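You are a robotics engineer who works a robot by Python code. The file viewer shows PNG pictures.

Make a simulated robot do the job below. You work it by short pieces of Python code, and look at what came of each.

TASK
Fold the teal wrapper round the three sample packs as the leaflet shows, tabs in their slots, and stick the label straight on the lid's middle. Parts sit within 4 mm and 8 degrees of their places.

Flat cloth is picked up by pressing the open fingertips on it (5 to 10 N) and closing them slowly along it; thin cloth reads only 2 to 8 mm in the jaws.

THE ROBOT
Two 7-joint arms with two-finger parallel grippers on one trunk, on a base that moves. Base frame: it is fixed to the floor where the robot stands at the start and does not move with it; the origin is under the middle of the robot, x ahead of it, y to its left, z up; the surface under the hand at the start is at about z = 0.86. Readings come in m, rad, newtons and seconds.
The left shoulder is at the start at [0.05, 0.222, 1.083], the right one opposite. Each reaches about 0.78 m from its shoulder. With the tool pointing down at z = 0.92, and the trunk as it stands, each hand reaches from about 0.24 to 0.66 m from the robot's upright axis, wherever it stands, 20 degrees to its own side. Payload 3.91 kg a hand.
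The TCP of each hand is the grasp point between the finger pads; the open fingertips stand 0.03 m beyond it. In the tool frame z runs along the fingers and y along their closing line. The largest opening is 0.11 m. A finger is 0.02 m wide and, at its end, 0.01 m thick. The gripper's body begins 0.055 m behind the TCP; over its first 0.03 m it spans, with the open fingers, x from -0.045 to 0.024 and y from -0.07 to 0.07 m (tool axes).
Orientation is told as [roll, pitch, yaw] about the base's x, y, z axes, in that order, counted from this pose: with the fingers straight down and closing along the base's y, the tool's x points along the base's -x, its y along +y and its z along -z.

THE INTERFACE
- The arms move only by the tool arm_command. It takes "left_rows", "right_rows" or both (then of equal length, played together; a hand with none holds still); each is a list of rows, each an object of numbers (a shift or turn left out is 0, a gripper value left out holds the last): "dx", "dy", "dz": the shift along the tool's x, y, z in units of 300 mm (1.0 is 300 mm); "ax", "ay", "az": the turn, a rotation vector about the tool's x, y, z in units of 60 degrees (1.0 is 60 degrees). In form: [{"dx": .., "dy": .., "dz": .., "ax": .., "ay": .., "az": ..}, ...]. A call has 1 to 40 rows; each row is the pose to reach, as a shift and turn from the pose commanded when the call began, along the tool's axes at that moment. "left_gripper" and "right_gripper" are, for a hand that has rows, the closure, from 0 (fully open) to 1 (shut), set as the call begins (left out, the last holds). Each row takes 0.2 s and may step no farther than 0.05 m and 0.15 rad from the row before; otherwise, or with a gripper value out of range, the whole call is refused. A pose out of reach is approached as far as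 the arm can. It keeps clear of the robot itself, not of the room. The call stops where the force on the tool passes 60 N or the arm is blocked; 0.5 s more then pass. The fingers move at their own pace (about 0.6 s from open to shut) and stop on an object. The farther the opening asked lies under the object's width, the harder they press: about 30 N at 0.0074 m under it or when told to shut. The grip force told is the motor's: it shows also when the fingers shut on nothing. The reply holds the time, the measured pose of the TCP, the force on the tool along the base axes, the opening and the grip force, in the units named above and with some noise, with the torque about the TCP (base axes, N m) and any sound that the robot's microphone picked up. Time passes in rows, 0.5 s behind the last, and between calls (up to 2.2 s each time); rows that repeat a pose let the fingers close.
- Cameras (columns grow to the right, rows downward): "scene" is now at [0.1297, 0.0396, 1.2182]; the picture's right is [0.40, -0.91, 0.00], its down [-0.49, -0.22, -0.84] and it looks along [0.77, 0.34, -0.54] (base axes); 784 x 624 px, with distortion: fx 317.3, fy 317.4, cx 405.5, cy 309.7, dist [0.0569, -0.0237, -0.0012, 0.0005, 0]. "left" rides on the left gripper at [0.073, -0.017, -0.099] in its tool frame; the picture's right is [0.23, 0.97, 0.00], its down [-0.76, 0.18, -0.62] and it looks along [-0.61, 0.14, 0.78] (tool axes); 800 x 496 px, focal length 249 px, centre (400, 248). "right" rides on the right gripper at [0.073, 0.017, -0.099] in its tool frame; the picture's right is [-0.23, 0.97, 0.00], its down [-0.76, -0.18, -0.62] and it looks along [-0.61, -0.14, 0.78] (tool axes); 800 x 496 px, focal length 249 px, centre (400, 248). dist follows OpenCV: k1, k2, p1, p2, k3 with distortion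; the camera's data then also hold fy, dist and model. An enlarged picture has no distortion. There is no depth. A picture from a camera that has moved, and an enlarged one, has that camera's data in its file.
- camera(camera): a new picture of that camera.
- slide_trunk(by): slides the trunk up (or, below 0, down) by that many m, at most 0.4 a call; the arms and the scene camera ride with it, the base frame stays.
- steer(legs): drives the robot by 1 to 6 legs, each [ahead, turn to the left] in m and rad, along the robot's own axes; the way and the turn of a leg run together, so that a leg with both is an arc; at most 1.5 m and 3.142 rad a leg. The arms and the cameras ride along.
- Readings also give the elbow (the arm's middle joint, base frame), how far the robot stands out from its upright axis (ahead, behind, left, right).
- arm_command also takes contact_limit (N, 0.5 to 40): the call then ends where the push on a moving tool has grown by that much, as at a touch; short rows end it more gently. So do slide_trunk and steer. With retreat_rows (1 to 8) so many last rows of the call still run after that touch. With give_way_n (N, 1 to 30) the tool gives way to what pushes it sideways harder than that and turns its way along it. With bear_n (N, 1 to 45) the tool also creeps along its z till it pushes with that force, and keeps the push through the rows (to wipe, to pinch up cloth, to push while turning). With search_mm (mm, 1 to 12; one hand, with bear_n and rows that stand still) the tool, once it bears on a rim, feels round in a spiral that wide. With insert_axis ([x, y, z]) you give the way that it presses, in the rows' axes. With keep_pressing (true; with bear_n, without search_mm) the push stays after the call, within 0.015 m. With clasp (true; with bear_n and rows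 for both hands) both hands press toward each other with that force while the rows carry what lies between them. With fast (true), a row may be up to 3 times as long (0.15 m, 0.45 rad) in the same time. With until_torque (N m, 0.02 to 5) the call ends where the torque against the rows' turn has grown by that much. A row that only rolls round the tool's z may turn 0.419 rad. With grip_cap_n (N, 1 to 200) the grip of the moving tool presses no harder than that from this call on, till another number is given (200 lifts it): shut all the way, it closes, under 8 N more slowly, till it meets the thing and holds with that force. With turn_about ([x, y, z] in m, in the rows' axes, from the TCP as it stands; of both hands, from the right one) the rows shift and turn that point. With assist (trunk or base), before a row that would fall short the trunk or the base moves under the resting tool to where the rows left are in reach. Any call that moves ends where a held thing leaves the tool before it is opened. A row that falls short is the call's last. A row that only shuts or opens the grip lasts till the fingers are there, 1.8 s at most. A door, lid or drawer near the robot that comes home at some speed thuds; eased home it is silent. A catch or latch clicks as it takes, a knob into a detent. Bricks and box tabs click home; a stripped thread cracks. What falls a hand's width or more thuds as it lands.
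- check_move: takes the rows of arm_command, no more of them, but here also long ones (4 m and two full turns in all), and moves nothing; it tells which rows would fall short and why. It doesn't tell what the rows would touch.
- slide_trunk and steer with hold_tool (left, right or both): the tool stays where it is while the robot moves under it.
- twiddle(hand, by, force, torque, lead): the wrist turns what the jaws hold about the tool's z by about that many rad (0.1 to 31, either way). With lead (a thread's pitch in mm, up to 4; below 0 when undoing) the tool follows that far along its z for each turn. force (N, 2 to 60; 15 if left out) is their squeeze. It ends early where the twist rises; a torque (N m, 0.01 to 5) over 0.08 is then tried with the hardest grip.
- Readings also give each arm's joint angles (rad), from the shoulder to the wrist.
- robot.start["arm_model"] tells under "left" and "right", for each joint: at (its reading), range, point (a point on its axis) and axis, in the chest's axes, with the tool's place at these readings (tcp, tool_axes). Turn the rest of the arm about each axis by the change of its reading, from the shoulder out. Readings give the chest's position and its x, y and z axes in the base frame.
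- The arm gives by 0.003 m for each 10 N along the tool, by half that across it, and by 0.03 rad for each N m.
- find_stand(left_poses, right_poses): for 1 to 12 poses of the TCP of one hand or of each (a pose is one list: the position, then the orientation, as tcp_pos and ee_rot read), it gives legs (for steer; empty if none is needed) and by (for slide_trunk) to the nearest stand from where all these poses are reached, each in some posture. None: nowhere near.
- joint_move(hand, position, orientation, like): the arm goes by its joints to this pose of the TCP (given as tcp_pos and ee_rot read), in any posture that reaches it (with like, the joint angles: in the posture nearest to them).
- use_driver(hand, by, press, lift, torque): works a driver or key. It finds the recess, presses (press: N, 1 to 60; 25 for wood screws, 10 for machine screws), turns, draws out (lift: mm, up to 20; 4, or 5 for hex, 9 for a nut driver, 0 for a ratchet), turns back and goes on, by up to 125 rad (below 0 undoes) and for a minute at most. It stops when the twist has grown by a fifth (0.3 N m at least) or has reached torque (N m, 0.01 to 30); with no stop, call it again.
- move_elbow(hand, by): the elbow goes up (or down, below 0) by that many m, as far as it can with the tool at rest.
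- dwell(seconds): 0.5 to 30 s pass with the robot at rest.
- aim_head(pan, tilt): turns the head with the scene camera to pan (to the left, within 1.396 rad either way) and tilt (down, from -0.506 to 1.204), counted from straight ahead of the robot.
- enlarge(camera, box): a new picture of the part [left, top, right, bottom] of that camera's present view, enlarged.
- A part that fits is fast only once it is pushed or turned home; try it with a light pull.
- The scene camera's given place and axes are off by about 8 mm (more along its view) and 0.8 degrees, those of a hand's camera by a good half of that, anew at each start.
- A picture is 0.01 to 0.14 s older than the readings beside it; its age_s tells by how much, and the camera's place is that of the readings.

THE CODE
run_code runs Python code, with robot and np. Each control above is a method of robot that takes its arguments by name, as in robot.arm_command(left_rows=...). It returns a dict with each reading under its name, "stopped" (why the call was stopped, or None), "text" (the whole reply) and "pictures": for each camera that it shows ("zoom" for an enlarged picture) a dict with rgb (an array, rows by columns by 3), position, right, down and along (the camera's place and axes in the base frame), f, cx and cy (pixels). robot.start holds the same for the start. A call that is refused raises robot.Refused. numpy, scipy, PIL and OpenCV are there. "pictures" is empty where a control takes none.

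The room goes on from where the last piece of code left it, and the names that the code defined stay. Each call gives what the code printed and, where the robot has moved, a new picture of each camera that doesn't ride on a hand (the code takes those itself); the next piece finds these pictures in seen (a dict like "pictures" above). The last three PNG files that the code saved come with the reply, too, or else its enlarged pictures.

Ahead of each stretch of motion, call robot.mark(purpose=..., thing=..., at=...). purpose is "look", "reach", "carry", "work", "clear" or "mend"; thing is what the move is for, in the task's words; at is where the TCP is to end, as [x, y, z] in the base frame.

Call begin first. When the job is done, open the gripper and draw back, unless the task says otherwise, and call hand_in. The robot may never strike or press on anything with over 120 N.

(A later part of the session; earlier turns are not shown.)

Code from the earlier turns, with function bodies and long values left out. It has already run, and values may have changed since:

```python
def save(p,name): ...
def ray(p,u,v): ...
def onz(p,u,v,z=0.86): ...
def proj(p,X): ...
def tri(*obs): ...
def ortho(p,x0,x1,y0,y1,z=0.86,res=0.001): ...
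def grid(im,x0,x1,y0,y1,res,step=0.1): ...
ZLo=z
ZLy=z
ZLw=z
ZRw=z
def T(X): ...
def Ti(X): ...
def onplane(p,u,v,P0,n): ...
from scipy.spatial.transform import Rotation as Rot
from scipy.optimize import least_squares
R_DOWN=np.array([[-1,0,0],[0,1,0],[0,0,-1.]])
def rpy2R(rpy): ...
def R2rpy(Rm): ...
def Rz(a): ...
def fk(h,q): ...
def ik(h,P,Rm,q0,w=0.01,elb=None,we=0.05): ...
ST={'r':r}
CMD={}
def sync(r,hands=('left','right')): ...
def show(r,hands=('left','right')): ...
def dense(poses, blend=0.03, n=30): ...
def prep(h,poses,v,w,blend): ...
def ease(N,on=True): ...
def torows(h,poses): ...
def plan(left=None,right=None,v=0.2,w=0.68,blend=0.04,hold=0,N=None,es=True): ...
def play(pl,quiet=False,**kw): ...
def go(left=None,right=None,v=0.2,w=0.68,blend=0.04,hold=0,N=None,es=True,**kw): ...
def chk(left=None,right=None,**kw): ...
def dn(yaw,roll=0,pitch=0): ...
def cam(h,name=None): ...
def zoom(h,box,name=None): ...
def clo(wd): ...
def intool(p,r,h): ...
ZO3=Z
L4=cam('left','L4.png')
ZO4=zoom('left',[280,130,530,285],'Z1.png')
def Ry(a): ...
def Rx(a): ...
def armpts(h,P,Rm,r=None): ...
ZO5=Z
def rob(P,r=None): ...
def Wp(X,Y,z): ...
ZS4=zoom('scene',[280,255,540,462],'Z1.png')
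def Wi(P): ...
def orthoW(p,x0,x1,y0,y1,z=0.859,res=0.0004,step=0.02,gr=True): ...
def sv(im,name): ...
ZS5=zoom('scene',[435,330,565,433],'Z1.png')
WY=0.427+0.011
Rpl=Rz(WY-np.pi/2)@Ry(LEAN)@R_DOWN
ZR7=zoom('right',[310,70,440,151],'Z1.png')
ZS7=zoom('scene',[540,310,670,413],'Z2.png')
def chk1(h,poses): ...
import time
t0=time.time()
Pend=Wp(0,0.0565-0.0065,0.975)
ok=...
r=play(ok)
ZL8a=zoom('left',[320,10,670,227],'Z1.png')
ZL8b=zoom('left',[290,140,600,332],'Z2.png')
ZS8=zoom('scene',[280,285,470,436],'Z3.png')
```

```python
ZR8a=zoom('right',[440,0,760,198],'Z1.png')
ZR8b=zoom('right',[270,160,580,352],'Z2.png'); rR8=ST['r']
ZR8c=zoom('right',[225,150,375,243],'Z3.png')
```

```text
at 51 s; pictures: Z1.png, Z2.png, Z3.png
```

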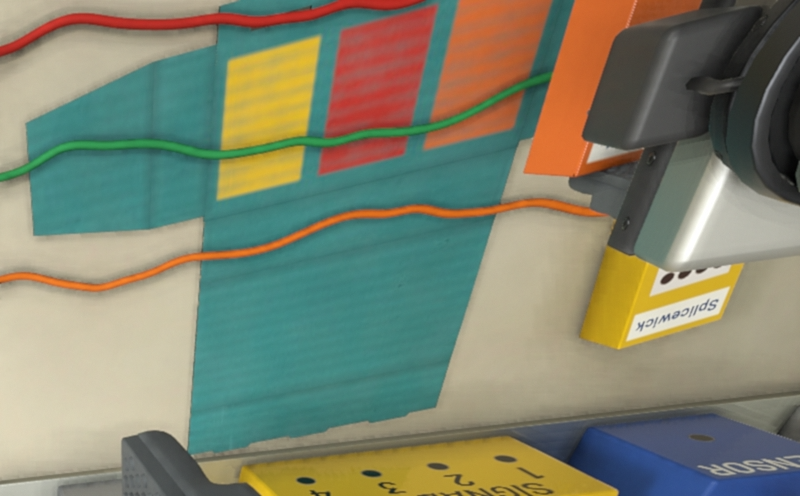

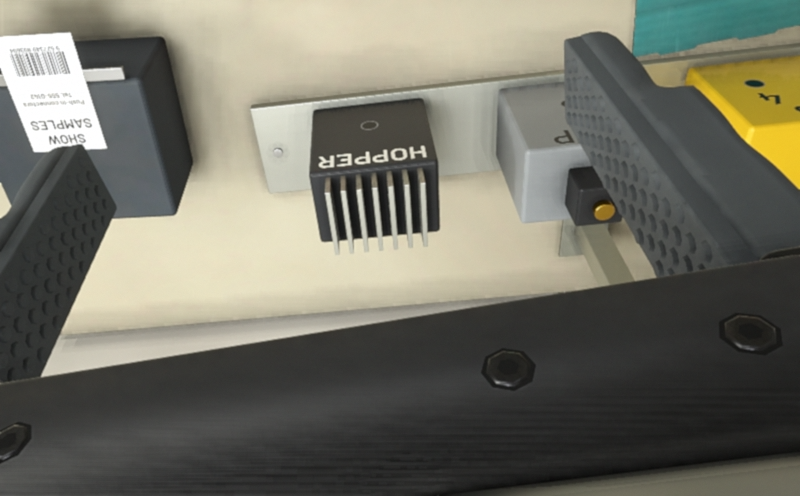

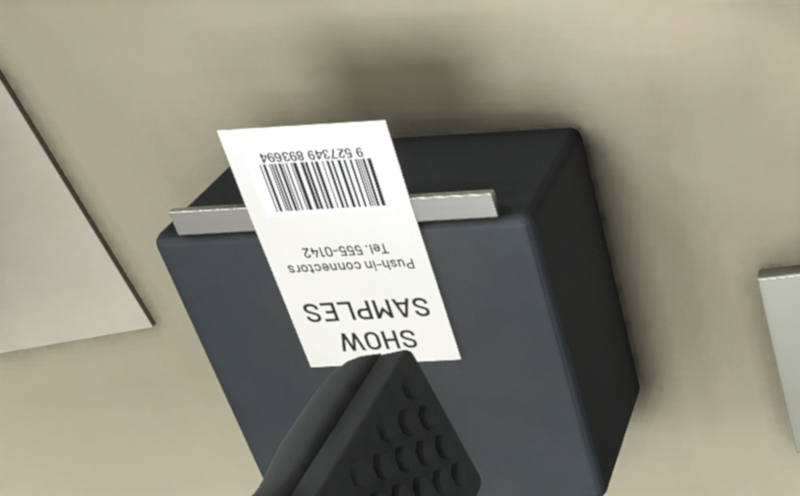

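```python
ZS9=zoom('scene',[620,250,750,353],'Z1.png')
OBS=[]
def add(p,camn,**k):
    for n,(u,v) in k.items(): OBS.append((p,camn,n,u,v))
add(ZS4,'scene',lipL=(214,475),lipR=(553,478),backL=(260,123),backR=(513,126),baseBL=(235,316),baseBR=(536,320),fLb=(53,332),fRb=(719,342),fRf=(742,434),wLb=(176,317),wRb=(594,323),wRf=(616,451))
add(ZS8,'scene',yBL=(52,54),yBR=(169,51),yFR=(160,181),yFL=(31,192),lipL=(293,526),lipR=(753,531),backL=(355,46),backR=(699,49),fLb=(73,332),wLb=(243,311),baseBR=(730,314),hBL=(288,150),hFL=(265,336),hFR=(440,335))
add(ZS5,'scene',fRb=(504,226),fRf=(550,411),lipR=(171,502),baseBR=(136,179),wRb=(251,189),wRf=(293,449))
add(ZS7,'scene',rBL=(208,218),rBR=(486,206),rFR=(589,377),rFL=(293,391))
add(ZL8a,'left',fLb=(330,93),baseBL=(278,391),lipL=(47,334),backL=(603,476),wLb=(303,305),yFL=(541,23),yBL=(765,70),yBR=(697,254),yFR=(491,220))
add(ZL8b,'left',lipL=(131,41),baseBL=(393,106),backL=(758,203),hFL=(122,66),hBL=(508,150),hBR=(434,382),hFR=(89,327))
add(ZLy,'left',yFR=(264,225),yFL=(500,167),yBR=(248,461),yBL=(456,415))
add(ZLw,'left',lipR=(47,196),lipL=(710,64))
add(ZRw,'right',lipR=(506,68),fRf=(279,270),fRb=(299,355),backR=(521,471))
add(ZR7,'right',rFR=(184,233),rFL=(492,131),rBL=(555,367),rBR=(268,455))
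add(ZR8a,'right',fRf=(27,124),fRb=(34,235),backL=(437,407),yBR=(617,349),yBL=(722,319),lipR=(219,6),wRf=(155,62))
add(ZO3,'left',o1=(238,67),o2=(581,151),o3=(507,349),o4=(215,290),o5=(256,38),o6=(560,113))
add(ZLo,'left',o1=(161,306),o2=(303,310),o3=(372,361),o4=(237,359),o5=(216,264),o6=(350,265))
add(ZO5,'left',p1=(232,189),p2=(199,414),p3=(506,471),p4=(567,265))
add(L4,'left',p1=(192,59),p2=(281,194),p3=(444,143))
# fingertip pad corners: (picture, camera, tool pose, sx, sy, half opening, u, v)
FO=[(ZO3,'left',(Rm_,t_),sx,sy,0.04995,u,v) for (Rm_,t_) in [(None,None)] for sx,sy,u,v in [(1,-1,124,266),(-1,-1,122,360),(1,1,652,376),(-1,1,613,452)]]
FO+=[(ZO5,'left',None,sx,sy,0.05215,u,v) for sx,sy,u,v in [(1,-1,134,259),(-1,-1,133,342),(1,1,642,364),(-1,1,605,433)]]
FO+=[(ZO4,'left',None,1,0,0,401,245)]
FO+=[(ZR8b,'right',None,sx,sy,0.055,u,v) for sx,sy,u,v in [(1,1,565,39),(-1,1,566,125),(1,-1,84,147),(-1,-1,116,207)]]
MNT={'left':dict(position=np.array([0.073,-0.017,-0.099]),right=np.array([0.2276,0.9737,0.0]),down=np.array([-0.7629,0.1785,-0.6213]),along=np.array([-0.6051,0.1414,0.7834]))}
MNT['right']=dict(position=np.array([0.073,0.017,-0.099]),right=np.array([-0.2276,0.9737,0.0]),down=np.array([-0.7629,-0.1785,-0.6213]),along=np.array([-0.6051,-0.1414,0.7834]))
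def corr(p,e):
    M=np.stack([p['right'],p['down'],p['along']],1).astype(float)
    M2=M@Rot.from_rotvec(e[3:]).as_matrix(); q=dict(p)
    q['position']=np.asarray(p['position'])+M@e[:3]; q['right'],q['down'],q['along']=M2[:,0],M2[:,1],M2[:,2]; return q
def toolcam(p,h):
    q=dict(p); q.update(MNT[h]); return q
CN=['scene','left','right']
def solve():
    names=sorted(set(o[2] for o in OBS)); X0=[]
    for n in names:
        ob=[(o[0],o[3],o[4]) for o in OBS if o[2]==n]
        X0.append(tri(*ob)[0] if len(ob)>1 and len(set(id(o[0]['position'].tobytes()) for o in ob))>1 and np.ptp([o[0]['position'] for o in ob],axis=0).max()>0.02 else onz(*ob[0],0.859 if n[0] not in 'hp' else (0.967 if n[0]=='h' else 0.887)))
    idx={n:i for i,n in enumerate(names)}
    flat=[n for n in names if n[0] in 'lbfw' ]
    def f(x):
        E={c:x[6*i:6*i+6] for i,c in enumerate(CN)}; zt_,hp,fx,fz,wl=x[18:23]; X=x[23:].reshape(-1,3); res=[]
        for p,c,n,u,v in OBS:
            pc=corr(p,E[c]); dist=np.linalg.norm(X[idx[n]]-pc['position'])
            sig=np.hypot(1.5,p['f']*np.hypot(0.0004/dist,0.0012))
            res+=list((proj(pc,X[idx[n]])-[u,v])/sig)
        for p,c,_,sx,sy,hw,u,v in FO:
            res+=list((proj(corr(toolcam(p,c),E[c]),[sx*fx,sy*hw,fz])-[u,v])/2.5)
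        for c in CN:
            s=1 if c=='scene' else 0.6
            res+=list(E[c][:3]/(0.006*s))+list(E[c][3:]/(0.009*s))
        res+=[(fx-0.0095)/0.001,(fz-0.03)/0.0015,(hp-0.03)/0.003]
        for n in flat: res.append((X[idx[n]][2]-zt_-0.0013)/(0.0004 if n[:3] in('lip','bas') else 0.002))
        for n in names:
            if n[0] in 'yrp' or n in('o1','o2','o3','o4'): res.append((X[idx[n]][2]-zt_-hp)/0.0004)
            if n in('o5','o6'): res.append((X[idx[n]][2]-zt_)/0.0004)
        for a,b,l in [('hFL','hBL',0.079),('hFR','hBR',0.079),('p2','p3',0.079),('p1','p4',0.079),('o1','o2',0.079),('yFL','yBL',0.079),('rFL','rFR',0.079),('hFL','hFR',wl),('hBL','hBR',wl),('p1','p2',wl),('yFL','yFR',wl)]:
            res.append((np.linalg.norm(X[idx[a]]-X[idx[b]])-l)/0.0007)
        res.append((X[idx['hBR']][2]-X[idx['hBL']][2]-X[idx['hFR']][2]+X[idx['hFL']][2])/0.0003)
        return np.array(res)
    x0=np.concatenate([np.zeros(18),[0.858,0.03,0.0095,0.03,0.054],np.ravel(X0)])
    s=least_squares(f,x0,loss='soft_l1',x_scale=0.001)
    x=s.x; print('rms',np.sqrt(np.mean(s.fun**2)),'max',np.abs(s.fun).max(),'zt,hp,fx,fz,w',x[18:23])
    return {c:x[6*i:6*i+6] for i,c in enumerate(CN)},{n:x[23:].reshape(-1,3)[i] for n,i in idx.items()},x[18:23]
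ERR,PT,PAR=solve()
print(ERR)
for n,X in PT.items():
    if n[0] not in 'op': print(n,Wi(X))
```

```text
rms 0.4839741132021286 max 2.2225606079692986 zt,hp,fx,fz,w [0.8581 0.0297 0.0095 0.0277 0.0545]
{'scene': array([-0.004 ,  0.0001,  0.0029,  0.0008,  0.0079,  0.0003]), 'left': array([-0.001 , -0.0018, -0.007 ,  0.0057,  0.0003, -0.0002]), 'right': array([ 0.0029,  0.0021, -0.0022,  0.004 ,  0.0035, -0.0013])}
backL [0.1976 0.082  0.8599]
backR [ 0.1947 -0.0919  0.8596]
baseBL [0.0418 0.0868 0.8594]
baseBR [ 0.0387 -0.0887  0.8594]
fLb [0.0321 0.1892 0.8599]
fRb [ 0.0223 -0.1915  0.8597]
fRf [-0.0334 -0.19    0.8594]
hBL [0.0403 0.0857 0.9687]
hBR [0.041  0.0311 0.9673]
hFL [-0.0383  0.0853  0.97  ]
hFR [-0.0379  0.0307  0.9686]
lipL [-0.0531  0.0886  0.8594]
lipR [-0.0574 -0.0861  0.8592]
rBL [ 0.0464 -0.2827  0.8879]
rBR [ 0.0496 -0.3621  0.8879]
rFL [-0.0077 -0.2853  0.8878]
rFR [-0.0047 -0.3643  0.8879]
wLb [0.0425 0.1202 0.859 ]
wRb [ 0.0357 -0.1217  0.8594]
wRf [-0.0436 -0.1199  0.8599]
yBL [0.1641 0.2186 0.888 ]
yBR [0.1693 0.1644 0.8878]
yFL [0.0855 0.211  0.8878]
yFR [0.0909 0.1568 0.8878]
at 51 s; pictures: Z1.png
```

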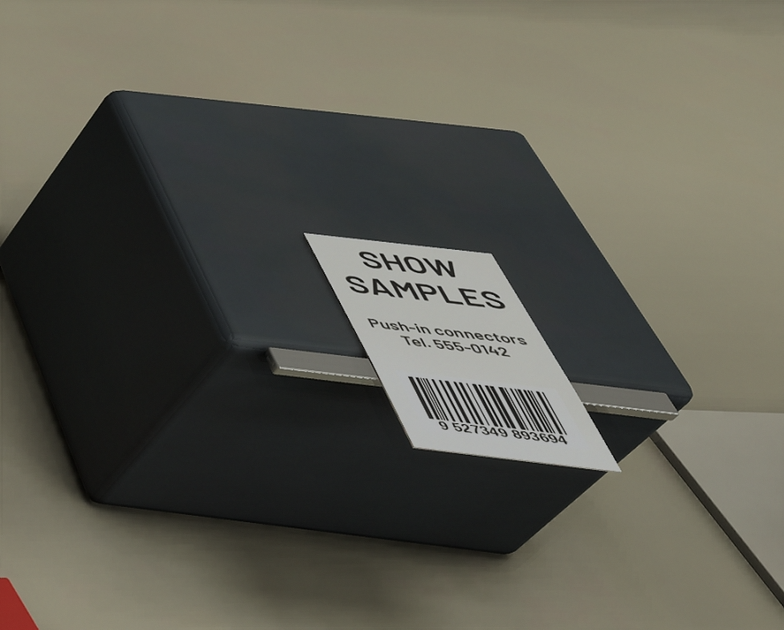

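```python
W0=Wp(-0.001,0,0); WY=WY-0.0248
ZT=0.8581
def cam(h,name=None):
    p=robot.camera(camera=h)['pictures'][h]
    if name: save(p,name)
    q=corr(p,ERR[h]); q['raw']=p; return q
def zoom(h,box,name=None):
    p=robot.enlarge(camera=h,box=[int(b) for b in box])['pictures']['zoom']
    if name: save(p,name)
    q=corr(p,ERR[h]); q['raw']=p; return q
sv(orthoW(corr(ZS4,ERR['scene']),-0.07,0.07,-0.13,0.13,z=0.8594,res=0.00025,step=0.01),'O1.png')
for n,X in PT.items():
    if n[0] not in 'op': print(n,Wi(X))
im=orthoW(corr(ZS4,ERR['scene']),-0.07,0.07,-0.13,0.13,z=0.8594,res=0.00025,gr=False).astype(float)
m=(im[...,0]>im[...,2]+35)
def runs(v,a0,res): 
    d=np.diff(v.astype(int)); return np.round(a0-(np.nonzero(d)[0]+0.5)*res,4)
print('Y edges',runs(m[330:345].mean(0)>0.5,0.13,0.00025))
for yy in (0.0565,0,-0.0565):
    cc=int((0.13-yy)/0.00025); print('X edges',runs(m[:,cc-10:cc+10].mean(1)>0.5,0.07,0.00025))
print(Wi(CMD['left'][0]))
```

```text
backL [0.1965 0.0869 0.8599]
backR [ 0.1979 -0.087   0.8596]
baseBL [0.0407 0.0878 0.8594]
baseBR [ 0.0419 -0.0877  0.8594]
fLb [0.0284 0.19   0.8599]
fRb [ 0.028  -0.1909  0.8597]
fRf [-0.0277 -0.1907  0.8594]
hBL [0.0392 0.0867 0.9687]
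hBR [0.0412 0.0321 0.9673]
hFL [-0.0394  0.0844  0.97  ]
hFR [-0.0377  0.0298  0.9686]
lipL [-0.0543  0.0873  0.8594]
lipR [-0.0542 -0.0875  0.8592]
rBL [ 0.0544 -0.2815  0.8879]
rBR [ 0.0596 -0.3608  0.8879]
rFL [ 0.0004 -0.2854  0.8878]
rFR [ 0.0053 -0.3642  0.8879]
wLb [0.0405 0.1213 0.859 ]
wRb [ 0.0397 -0.1208  0.8594]
wRf [-0.0396 -0.121   0.8599]
yBL [0.1597 0.2227 0.888 ]
yBR [0.1662 0.1686 0.8878]
yFL [0.0813 0.2131 0.8878]
yFR [0.088  0.1591 0.8878]
Y edges [ 0.0814  0.0344  0.0239 -0.0231 -0.0334 -0.0809]
X edges [ 0.0684  0.0334  0.0234  0.0181 -0.0359]
X edges [ 0.0621  0.0571  0.0331  0.0219  0.0166 -0.0306 -0.0329 -0.0374]
X edges [ 0.0694  0.0644  0.0334  0.0161  0.0114 -0.0309 -0.0396 -0.0441]
[-0.0002  0.05    0.975 ]
at 51 s; pictures: O1.png
```

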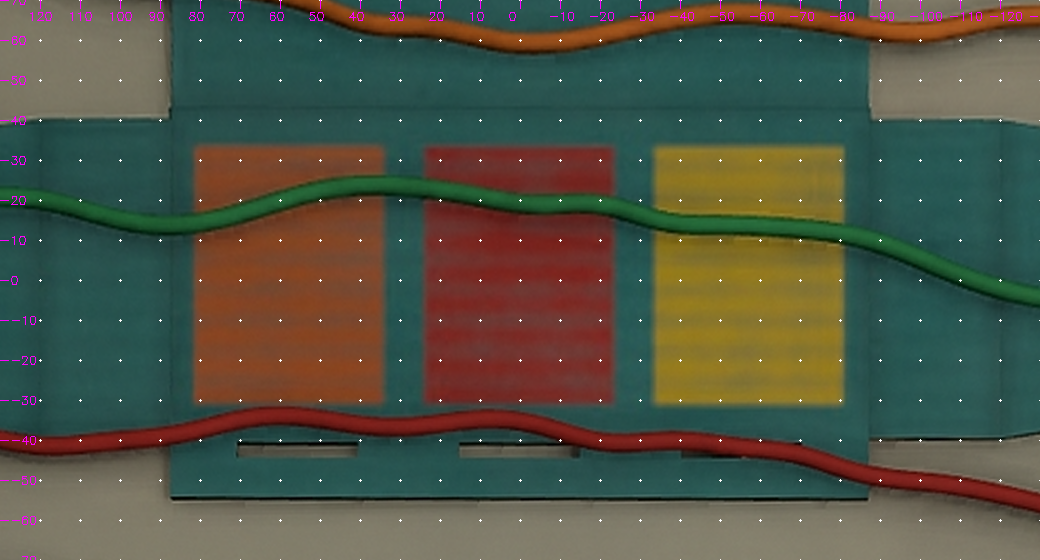

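```python
Rpl=Rz(-0.027)@CMD['left'][1]
Pr=np.mean([PT[n] for n in ('rBL','rBR','rFL','rFR')],0); yr=WY+0.066
Rr=dn(yr+np.pi)
pathR=[((CMD['right'][0]+[Pr[0],Pr[1],0.97])/2,dn(yr+np.pi/2)),([Pr[0],Pr[1],0.97],Rr)]
pathL=[(Wp(-0.0002,0.0486,0.93),Rpl),(Wp(-0.0002,0.0486,0.904),Rpl)]
chk(left=pathL,right=pathR)
robot.mark(purpose='carry',thing='orange sample pack',at=[float(x) for x in Wp(-0.0002,0.0486,0.8955)])
r=go(left=pathL,right=pathR,w=0.72)
ZS10=zoom('scene',[320,330,450,433],'Z1.png')
ZL10=zoom('left',[290,110,540,265],'Z2.png')
ZR10=zoom('right',[270,90,530,251],'Z3.png')
```

```text
rows [26, 26]
right hand would fall short: row 26 (row 26: joint 7 at its end (1 is at the shoulder); short by 0.0 m and 0.716 rad; another posture of the arm reaches the last pose; with assist the robot looks for a place from which the rows are in reach)
t 56.1 stopped None base [0.0373, 0.3204, 0.435] chest [0.0397, 0.32, 1.2296]
  left [0.3742, 0.5259, 0.9049] [0.001, 0.339, -1.16] F [-0.6, 0.2, -0.3] Tq [-0.01, 0.03, -0.01] w 0.0786 14.0 elb [0.2427, 0.6901, 1.1672] q [1.37, 0.178, -1.817, 1.587, 1.321, -1.637, -0.12]
  right [0.5539, 0.1964, 0.9704] [-0.003, -0.001, -2.665] F [0.0, -0.1, 0.3] Tq [0.0, -0.02, 0.01] w 0.11 0.1 elb [0.4102, -0.0448, 1.2199] q [1.522, 1.166, -1.74, 1.833, 1.499, -1.37, -2.517]
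at 56 s; pictures: scene, Z1.png, Z2.png, Z3.png
```

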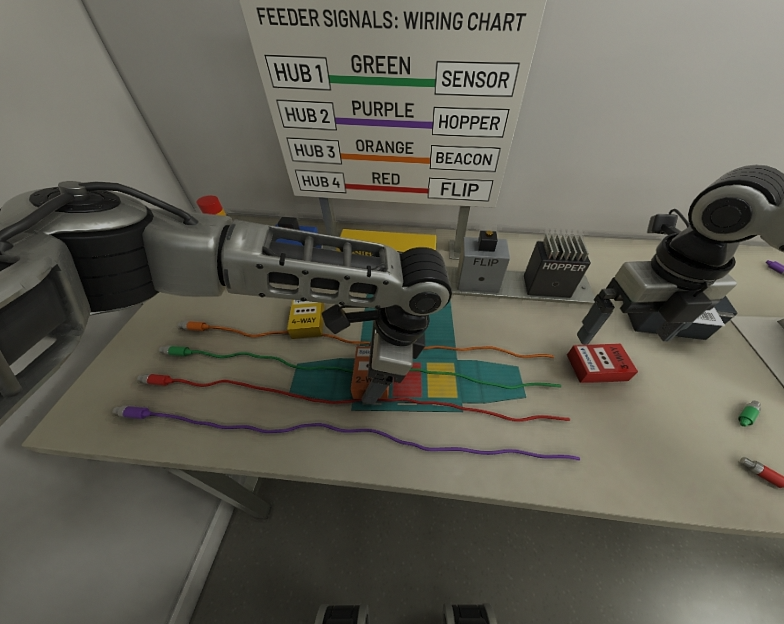

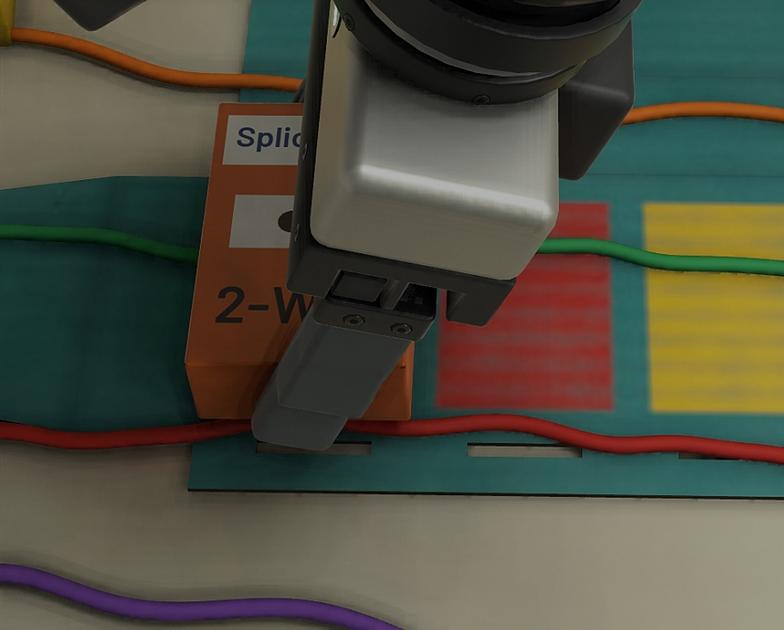

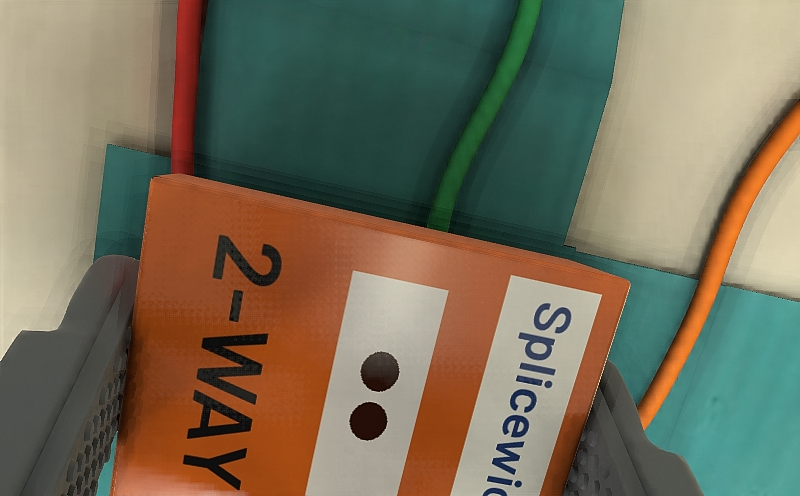

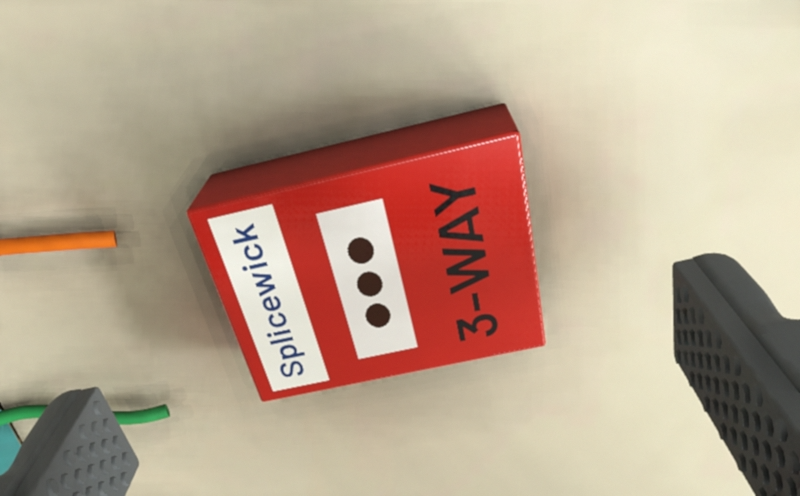

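```python
add(ZR10['raw'],'right',rBL=(188,211),rBR=(518,133),rFR=(544,346),rFL=(261,400))
add(ZL10['raw'],'left',lipL=(107,144),baseBL=(565,244))
add(ZS10['raw'],'scene',lipL=(189,490),wLb=(115,177))
FO+=[(ZR10['raw'],'right',None,sx,sy,0.055,u,v) for sx,sy,u,v in [(1,1,674,263),(-1,1,675,362),(1,-1,98,388),(-1,-1,139,462)]]
ERR,PT,PAR=solve(); print(ERR)
for n in ('lipL','lipR','backL','backR','fLb','fRb','rBL','rBR','rFL','rFR','yBL','yBR','yFL','yFR'): print(n,Wi(PT[n]))
a=corr(ZS10['raw'],ERR['scene']); b=corr(ZL10['raw'],ERR['left'])
for o1,o2 in [((186,366),(150,179)),((220,103),(630,282))]:
    X,e_=tri((a,*o1),(b,*o2)); print(Wi(X),e_)
print(Wi(onz(a,198,417,0.8685)),Wi(onz(a,411,419,0.8685)))
r=go(left=[(Wp(-0.0002,0.0486,0.8925),Rpl)],v=0.015,es=False,contact_limit=2.5)
print(Wi(r['left_tcp_pos']))
ZS11=zoom('scene',[320,330,450,433],'Z1.png')
```

```text
rms 0.6411183151319728 max 2.7658111081868517 zt,hp,fx,fz,w [0.8606 0.0298 0.0096 0.0269 0.0544]
{'scene': array([-0.0044, -0.0009,  0.0018, -0.0004,  0.0099,  0.0056]), 'left': array([-0.0008, -0.0013, -0.0082,  0.0052, -0.0008, -0.0004]), 'right': array([ 0.0031,  0.0042, -0.0025,  0.0149,  0.0012,  0.0029])}
lipL [-0.0548  0.0868  0.8618]
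lipR [-0.0556 -0.0868  0.8617]
backL [0.1952 0.0864 0.862 ]
backR [ 0.1956 -0.088   0.8613]
fLb [0.0281 0.1892 0.8625]
fRb [ 0.0254 -0.1905  0.862 ]
rBL [ 0.0505 -0.2807  0.8903]
rBR [ 0.0551 -0.3595  0.8904]
rFL [-0.003  -0.284   0.8904]
rFR [ 0.0013 -0.3627  0.8904]
yBL [0.1586 0.2215 0.8904]
yBR [0.1649 0.1676 0.8902]
yFL [0.0804 0.212  0.8903]
yFR [0.0872 0.1582 0.8903]
[-0.0403  0.0836  0.9013] [0.0008, 0.0008]
[0.0359 0.0837 0.9048] [0.0001, 0.0001]
[-0.0383  0.0857  0.8685] [-0.0385  0.0299  0.8685]
t 57.5 stopped stopped in row 4 (left hand): the force on the tool changed by as much as was asked; the commanded pose now lies on the row's line, as far along as the tool got base [0.0373, 0.3204, 0.435] chest [0.0396, 0.3199, 1.2296]
  left [0.3759, 0.5249, 0.8966] [0.002, 0.342, -1.157] F [0.2, -0.4, 0.3] Tq [0.02, -0.02, 0.01] w 0.0786 13.7 elb [0.2419, 0.6944, 1.1611] q [1.354, 0.173, -1.826, 1.569, 1.306, -1.625, -0.124]
[-0.0009  0.0485  0.8966]
at 58 s; pictures: scene, Z1.png
```

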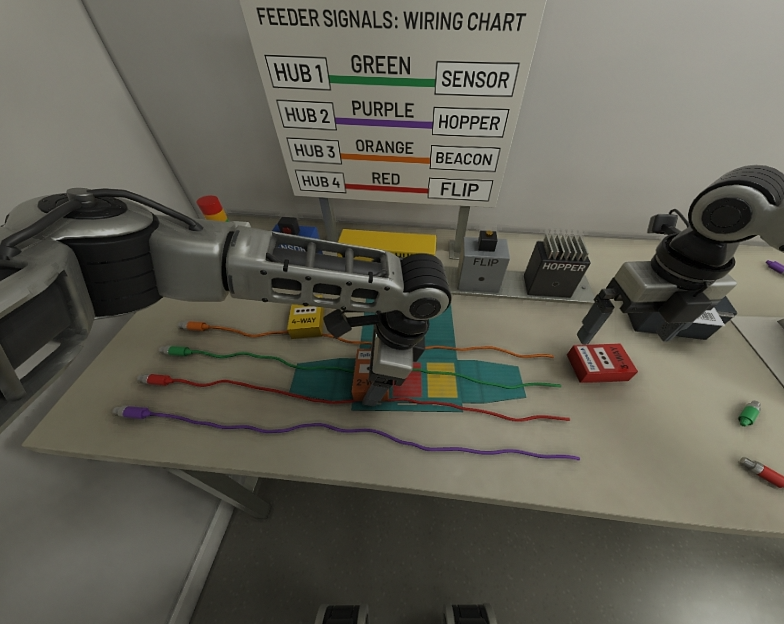

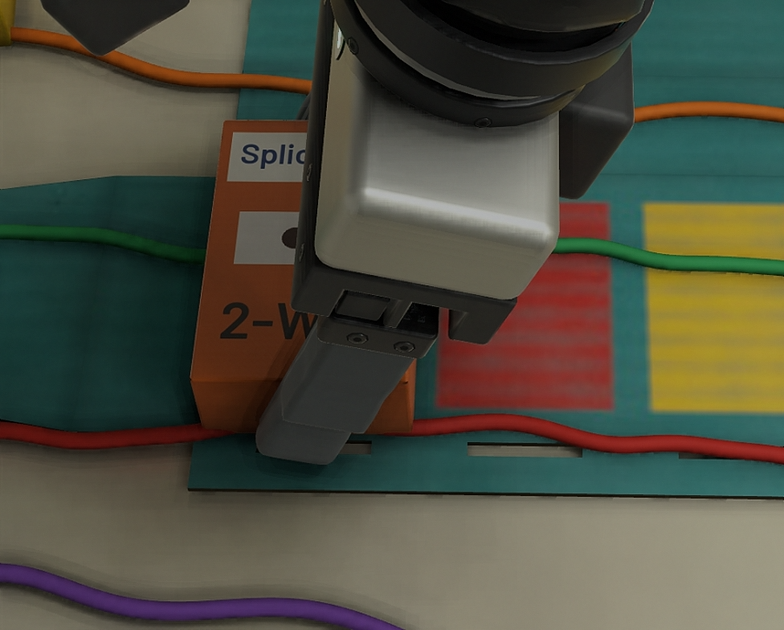

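```python
a=corr(ZS11['raw'],ERR['scene']); zz=PAR[0]+0.0013
for n,(u,v) in dict(packFL=(203,430),packFR=(413,432),lipL=(189,490),redFL=(437,408),redFR=(613,410),redBR=(608,203),yelBL=(643,204),slotBL=(468,444),slotBR=(582,445),slotFL=(468,455)).items(): print(n,Wi(onz(a,u,v,zz)))
for n,(u,v) in dict(tFL=(191,380),tBL=(223,121),tFR=(415,381)).items(): print(n,Wi(onz(a,u,v,zz+0.030)))
```

```text
packFL [-0.0389  0.085   0.8619]
packFR [-0.0391  0.0296  0.8619]
lipL [-0.0554  0.0868  0.8619]
redFL [-0.0323  0.0235  0.8619]
redFR [-0.0325 -0.0234  0.8619]
redBR [ 0.0314 -0.0237  0.8619]
yelBL [ 0.0312 -0.0338  0.8619]
slotBL [-0.0423  0.015   0.8619]
slotBR [-0.0424 -0.0149  0.8619]
slotFL [-0.0454  0.015   0.8619]
tFL [-0.0398  0.0844  0.8919]
tBL [0.0385 0.0846 0.8919]
tFR [-0.0396  0.028   0.8919]
at 58 s; pictures: none, as the robot has not moved
```

```python
def packpose(p,px,l=0.079):
    # px: FL,BL,BR,FR style loop with px[0]->px[1] a long side; finds the height from the length
    c=np.array([onz(p,u,v,0.889) for u,v in px]); d=(c[1]+c[2]-c[0]-c[3])/2; d2=(c[3]+c[2]-c[0]-c[1])/2
    o=p['position']; s=(l+0.0545)/(np.linalg.norm(d)+np.linalg.norm(d2)); c2=o+(c-o)*s
    return c.mean(0),c2.mean(0),np.arctan2(d[1],d[0]),np.arctan2(d2[1],d2[0])
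c1,c2,y1,y2=packpose(corr(ZR10['raw'],ERR['right']),[(518,133),(188,211),(261,400),(544,346)])
print(Wi(c1),Wi(c2),y1-WY-np.pi/2,y2-WY+np.pi)
Pr=c2.copy(); Pr[2]=0.8955; Rr=dn(WY+0.064+np.pi)
Py=np.mean([PT[n] for n in ('yBL','yBR','yFL','yFR')],0); Ryl=dn(WY+0.121-np.pi/2)
robot.mark(purpose='clear',thing='orange sample pack',at=[float(x) for x in CMD['left'][0]+[0,0,0.05]])
r=go(left=[CMD['left']],N=1,left_gripper=clo(0.1),quiet=True)
robot.mark(purpose='reach',thing='red and yellow sample packs',at=[float(x) for x in Pr])
p0=CMD['left'][0]
r=go(left=[(p0+[0,0,0.06],Rpl),([Py[0],Py[1],0.965],Ryl)],right=[([Pr[0],Pr[1],0.94],Rr),(Pr,Rr)],right_gripper=clo(0.102),blend=0.03,v=0.16)
ZR12=zoom('right',[270,110,530,271],'Z1.png')
ZL12=zoom('left',[280,90,540,251],'Z2.png')
```

```text
[ 0.025  -0.3216  0.889 ] [ 0.0252 -0.3216  0.8895] 0.05223043422558127 0.05426087195842033
t 60.6 stopped None base [0.0373, 0.3204, 0.435] chest [0.0399, 0.3201, 1.2264]
  left [0.4319, 0.703, 0.9643] [-0.003, -0.001, -1.042] F [0.4, -0.4, -0.6] Tq [-0.03, -0.01, -0.03] w 0.1004 0.0 elb [0.157, 0.7894, 1.1912] q [1.436, 0.609, -1.6, 1.395, 1.485, -1.447, -0.675]
  right [0.5486, 0.197, 0.8953] [-0.003, -0.001, -2.667] F [-0.4, 0.1, -0.6] Tq [0.0, -0.01, 0.02] w 0.102 0.0 elb [0.4162, -0.0366, 1.1908] q [1.37, 1.115, -1.785, 1.768, 1.4, -1.203, -2.499]
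at 61 s; pictures: scene, Z1.png, Z2.png
```

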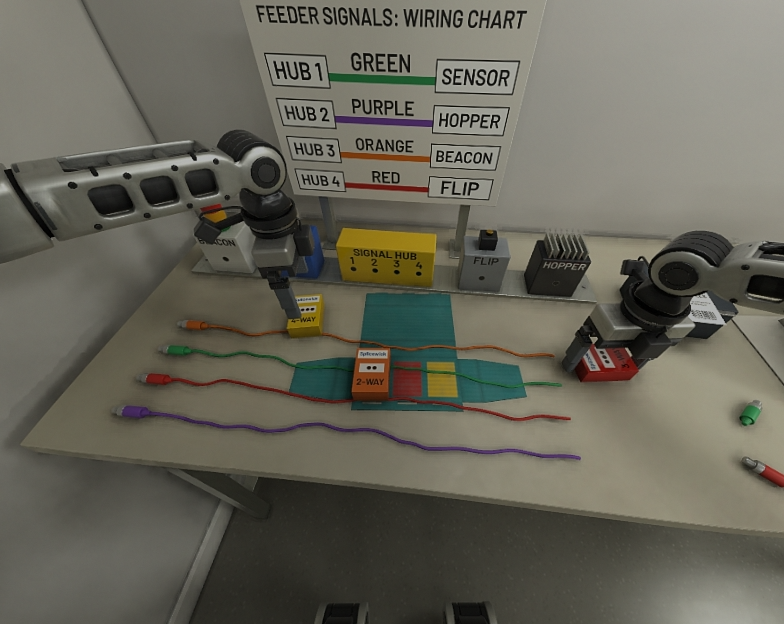

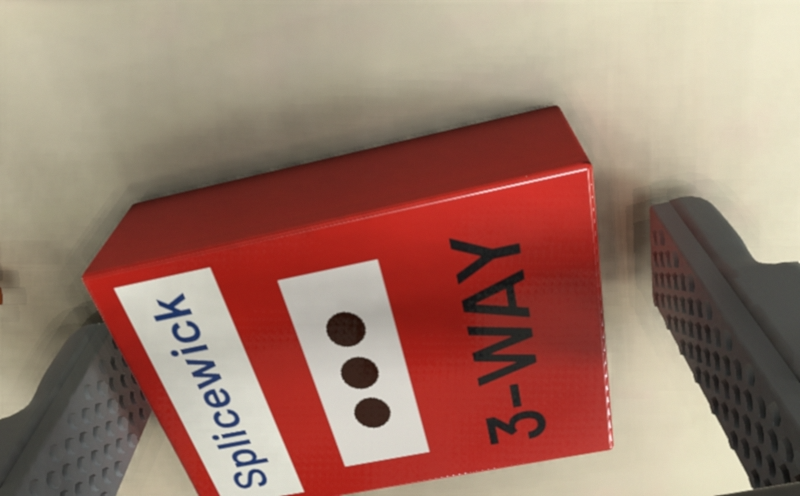

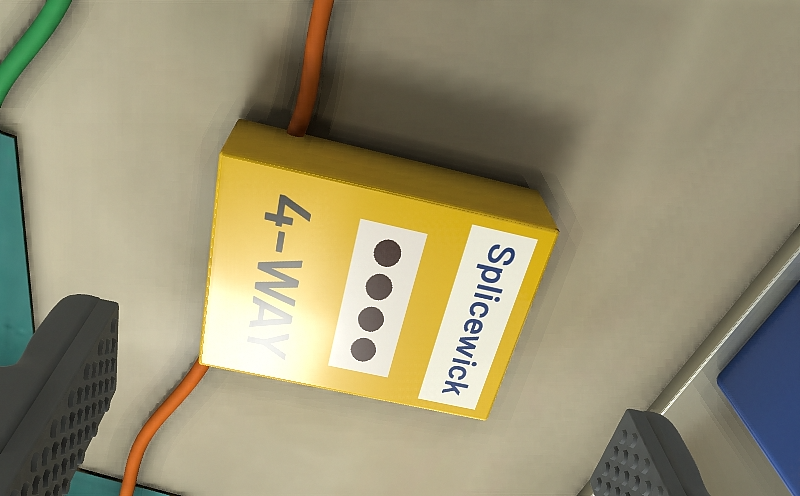

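```python
c1,c2,y1,y2=packpose(ZL12,[(219,153),(558,229),(485,420),(199,363)])
print(Wi(c1),Wi(c2),y1-WY,y2-WY+np.pi/2)
Py=c2.copy(); Py[2]=0.8955; Ryl=dn((y1+y2+np.pi/2)/2-np.pi/2)
robot.mark(purpose='reach',thing='red and yellow sample packs',at=[float(x) for x in Py])
r=go(left=[([Py[0],Py[1],0.935],Ryl),(Py,Ryl)],right=[CMD['right']],right_gripper=1.0,grip_cap_n=14,v=0.08)
ZR13=zoom('right',[270,110,550,284],'Z1.png'); rR13=r
zr_pick=r['right_tcp_pos'][2]
if 0.07<r['right_gripper_width']<0.085:
    robot.mark(purpose='carry',thing='red sample pack',at=[float(x) for x in Wp(0,0,0.897)])
    Rrp=dn(WY+np.pi/2)
    r=go(left=[CMD['left']],left_gripper=1.0,right=[(Pr+[0,0,0.06],Rr),(Wp(0,-0.012,0.96),Rrp),(Wp(-0.0005,-0.004,0.93),Rrp)],blend=0.03)
    zy_pick=r['left_tcp_pos'][2]
    ZR14=zoom('right',[250,90,560,282],'Z2.png')
    ZS14=zoom('scene',[340,325,470,428],'Z3.png')
```

```text
[0.1226 0.1899 0.889 ] [0.1225 0.19   0.8891] 0.1261487240885426 0.1250294533581564
t 62.3 stopped None base [0.0373, 0.3204, 0.435] chest [0.0384, 0.3218, 1.2295]
  left [0.431, 0.705, 0.895] [-0.002, -0.001, -1.033] F [0.4, -0.1, 0.6] Tq [-0.01, -0.02, 0.02] w 0.1004 0.0 elb [0.165, 0.7791, 1.1634] q [1.314, 0.565, -1.646, 1.302, 1.415, -1.311, -0.695]
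  right [0.5495, 0.1965, 0.8968] [-0.003, 0.001, -2.667] F [-0.3, 0.5, 1.5] Tq [0.0, 0.03, 0.01] w 0.0788 13.8 elb [0.4159, -0.0378, 1.1951] q [1.363, 1.114, -1.787, 1.763, 1.396, -1.196, -2.498]
t 66.2 stopped None base [0.0373, 0.3204, 0.435] chest [0.0398, 0.3204, 1.2319]
  left [0.431, 0.7048, 0.8952] [-0.002, 0.001, -1.033] F [-0.7, -0.2, 0.1] Tq [0.0, -0.04, 0.02] w 0.0789 13.1 elb [0.1648, 0.7792, 1.1616] q [1.311, 0.564, -1.648, 1.3, 1.414, -1.309, -0.695]
  right [0.3998, 0.4771, 0.9312] [0.001, -0.007, 1.984] F [-0.1, -0.2, -0.6] Tq [-0.01, -0.04, -0.02] w 0.0784 13.7 elb [0.4603, 0.1993, 1.1683] q [1.354, 0.288, -1.682, 1.691, 1.344, -1.421, -0.126]
at 66 s; pictures: scene, Z1.png, Z2.png, Z3.png
```

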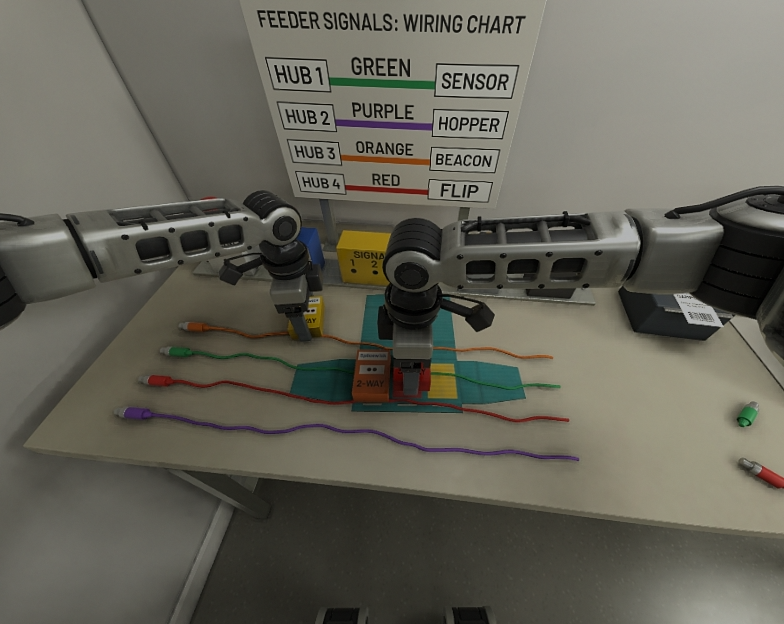

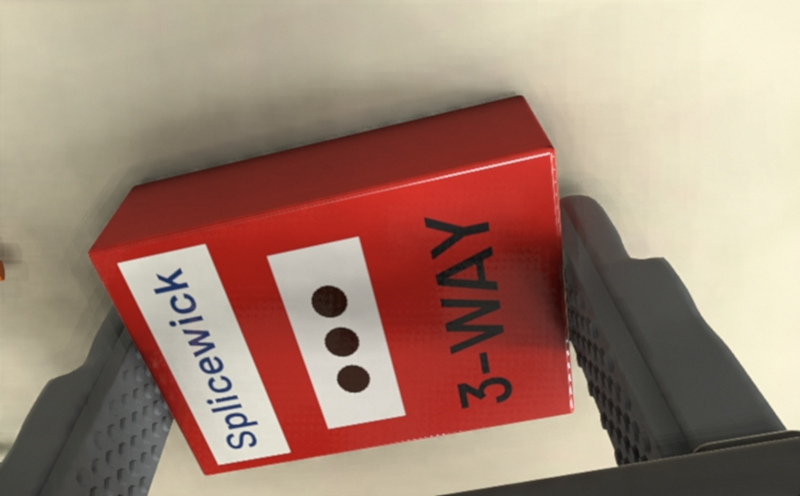

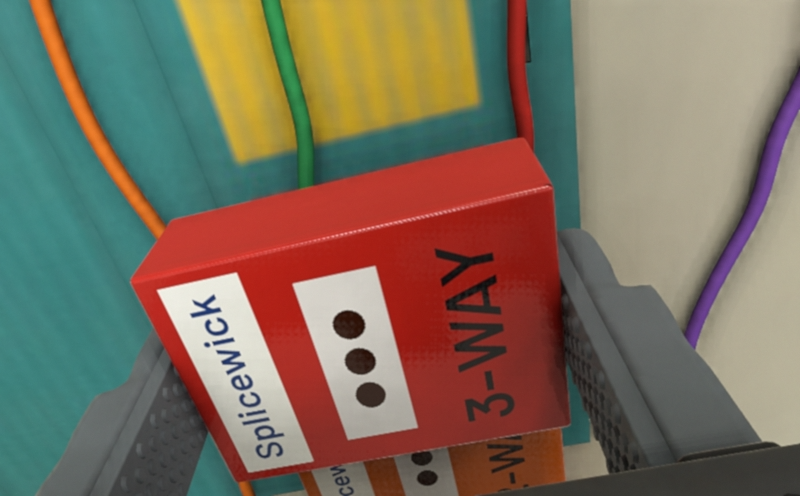

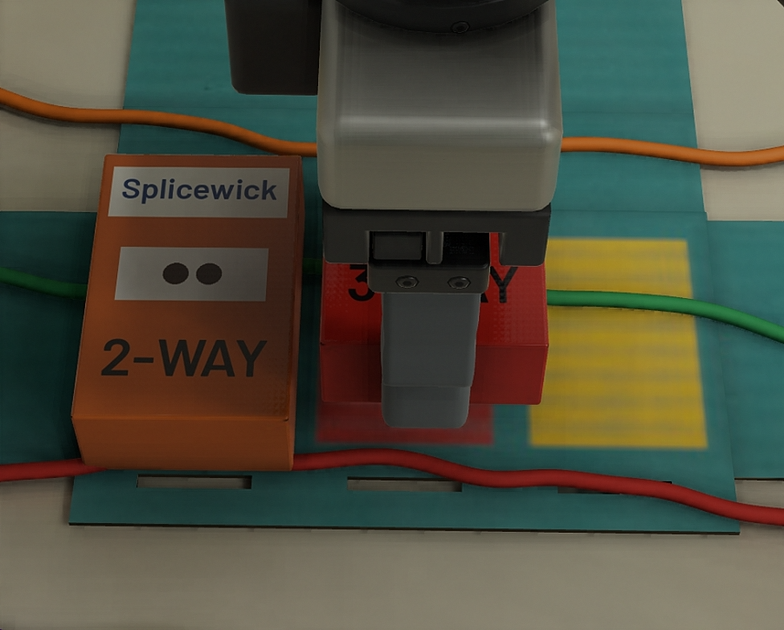

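```python
a=ZS14; zz=PAR[0]+0.0013; dz=r['right_tcp_pos'][2]-zr_pick-0.0013
print('dz',dz)
for n,(u,v) in dict(oFL=(83,468),oFR=(294,470),lipL=(69,523),lipR=(740,532),redFL=(316,443),redFR=(494,444),yFL=(529,446),yFR=(708,447)).items(): print(n,Wi(onz(a,u,v,zz)))
for n,(u,v) in dict(otFL=(72,418),otFR=(290,420),otBL=(106,155),otBR=(301,156)).items(): print(n,Wi(onz(a,u,v,zz+0.03)))
for n,(u,v) in dict(rtFL=(320,343),rtFR=(549,344)).items(): print(n,Wi(onz(a,u,v,zz+0.03+dz)))
for n,(u,v) in dict(rbFL=(321,401),rbFR=(541,403)).items(): print(n,Wi(onz(a,u,v,zz+dz)))
c1,c2,y1,y2=packpose(ZR14,[(552,186),(132,280),(239,481),(569,425)]); print('red by hand cam',Wi(c2),y1-WY,y2-WY-np.pi/2)
for n,(u,v) in dict(yBL=(236,165),yFL=(482,105),lipL=(591,441)).items(): print(n,Wi(onz(ZR14,u,v,0.8605)))
print(Wi(r['right_tcp_pos']))
```

```text
dz 0.033099999999999984
oFL [-0.0398  0.0852  0.8619]
oFR [-0.0399  0.0293  0.8619]
lipL [-0.0549  0.0871  0.8619]
lipR [-0.0562 -0.0869  0.8619]
redFL [-0.0322  0.0238  0.8619]
redFR [-0.0322 -0.0238  0.8619]
yFL [-0.0327 -0.0332  0.8619]
yFR [-0.0326 -0.081   0.8619]
otFL [-0.0404  0.0844  0.8919]
otFR [-0.0406  0.0292  0.8919]
otBL [0.0393 0.0841 0.8919]
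otBR [0.0394 0.0295 0.8919]
rtFL [-0.037   0.0209  0.925 ]
rtFR [-0.0368 -0.0343  0.925 ]
rbFL [-0.0369  0.0214  0.895 ]
rbFR [-0.037  -0.0342  0.895 ]
red by hand cam [-0.0001 -0.0063  0.9243] -0.008579150221677767 -0.0004980543631583068
yBL [ 0.0307 -0.0334  0.8605]
yFL [-0.0352 -0.0331  0.8605]
lipL [-0.0577  0.0879  0.8605]
[ 0.0018 -0.0048  0.9312]
at 66 s; pictures: none, as the robot has not moved
```

```python
def dW(dx,dy,dz): return Rz(WY)@np.array([dx,dy,dz])
p0=CMD['right'][0]; Rrp=Rz(0.003)@CMD['right'][1]
robot.mark(purpose='carry',thing='red sample pack',at=[float(x) for x in p0+dW(-0.001,0.0058,-0.033)])
r=go(right=[(p0+dW(-0.001,0.0058,-0.004),Rrp),(p0+dW(-0.001,0.0058,-0.036),Rrp)],v=0.024,blend=0.003,es=False,contact_limit=3)
print(Wi(r['right_tcp_pos']))
ZS15=zoom('scene',[340,325,470,428],'Z1.png')
```

```text
t 68.7 stopped stopped in row 9 (right hand): the force on the tool changed by as much as was asked; the commanded pose now lies on the row's line, as far along as the tool got base [0.0373, 0.3204, 0.435] chest [0.0398, 0.3204, 1.2319]
  right [0.3963, 0.4831, 0.8987] [0.001, -0.007, 1.986] F [-0.6, 0.1, -0.2] Tq [-0.01, -0.02, 0.03] w 0.0785 13.5 elb [0.4548, 0.2046, 1.1509] q [1.293, 0.255, -1.714, 1.63, 1.288, -1.374, -0.136]
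[0.001  0.0021 0.8987]
at 69 s; pictures: scene, Z1.png
```

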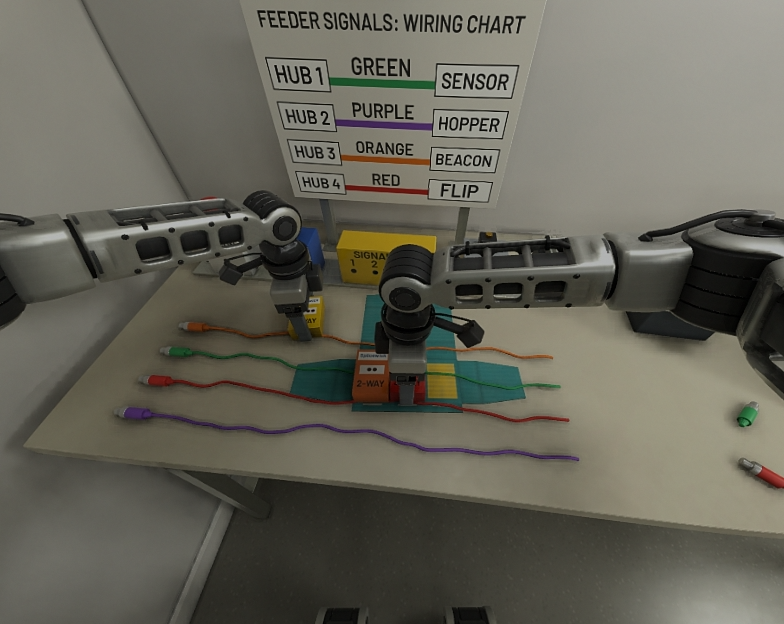

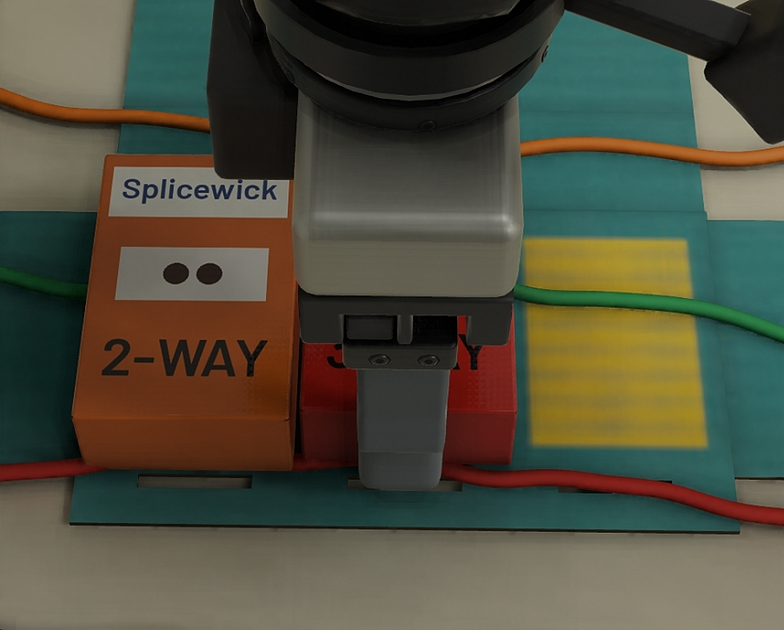

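```python
p0,R0c=CMD['right']
r=go(right=[(p0+dW(-0.0025,0,0.0003),R0c)],v=0.02,es=False)
ZS15=zoom('scene',[340,325,470,428],'Z1.png')
robot.mark(purpose='clear',thing='red sample pack',at=[float(x) for x in Wp(0,-0.2,0.97)])
r=go(right=[CMD['right']],N=1,right_gripper=clo(0.098),quiet=True)
Ryp=dn(WY-np.pi/2)
pathL=[(Py+[0,0,0.07],Ryl),(Wp(0.06,0.12,0.975),Ryp),(Wp(-0.0005,-0.06,0.96),Ryp),(Wp(-0.0005,-0.06,0.932),Ryp)]
pathR=[(Wp(0,0,0.96),R0c),(Wp(0,-0.24,0.975),dn(WY+np.pi/2))]
pl=plan(left=pathL,right=pathR,blend=0.03)
print([round(float(Wi(a[0])[1]-Wi(b[0])[1]),3) for a,b in zip(pl['left'],pl['right'])])
print(robot.check_move(left_rows=torows('left',pl['left']+[(Wp(0,-0.057,0.896),Ryp)]),right_rows=torows('right',pl['right']+[pl['right'][-1]]))['text'])
```

```text
t 69.1 stopped None base [0.0373, 0.3204, 0.435] chest [0.0398, 0.3205, 1.2319]
  right [0.3935, 0.481, 0.8982] [0.001, -0.007, 1.984] F [0.3, 1.0, 0.4] Tq [0.0, -0.02, -0.01] w 0.0785 13.6 elb [0.4563, 0.2055, 1.15] q [1.293, 0.258, -1.716, 1.642, 1.285, -1.374, -0.126]
[0.188, 0.189, 0.189, 0.19, 0.189, 0.184, 0.178, 0.173, 0.167, 0.168, 0.18]
every row is in reach
at 70 s; pictures: scene, Z1.png
```

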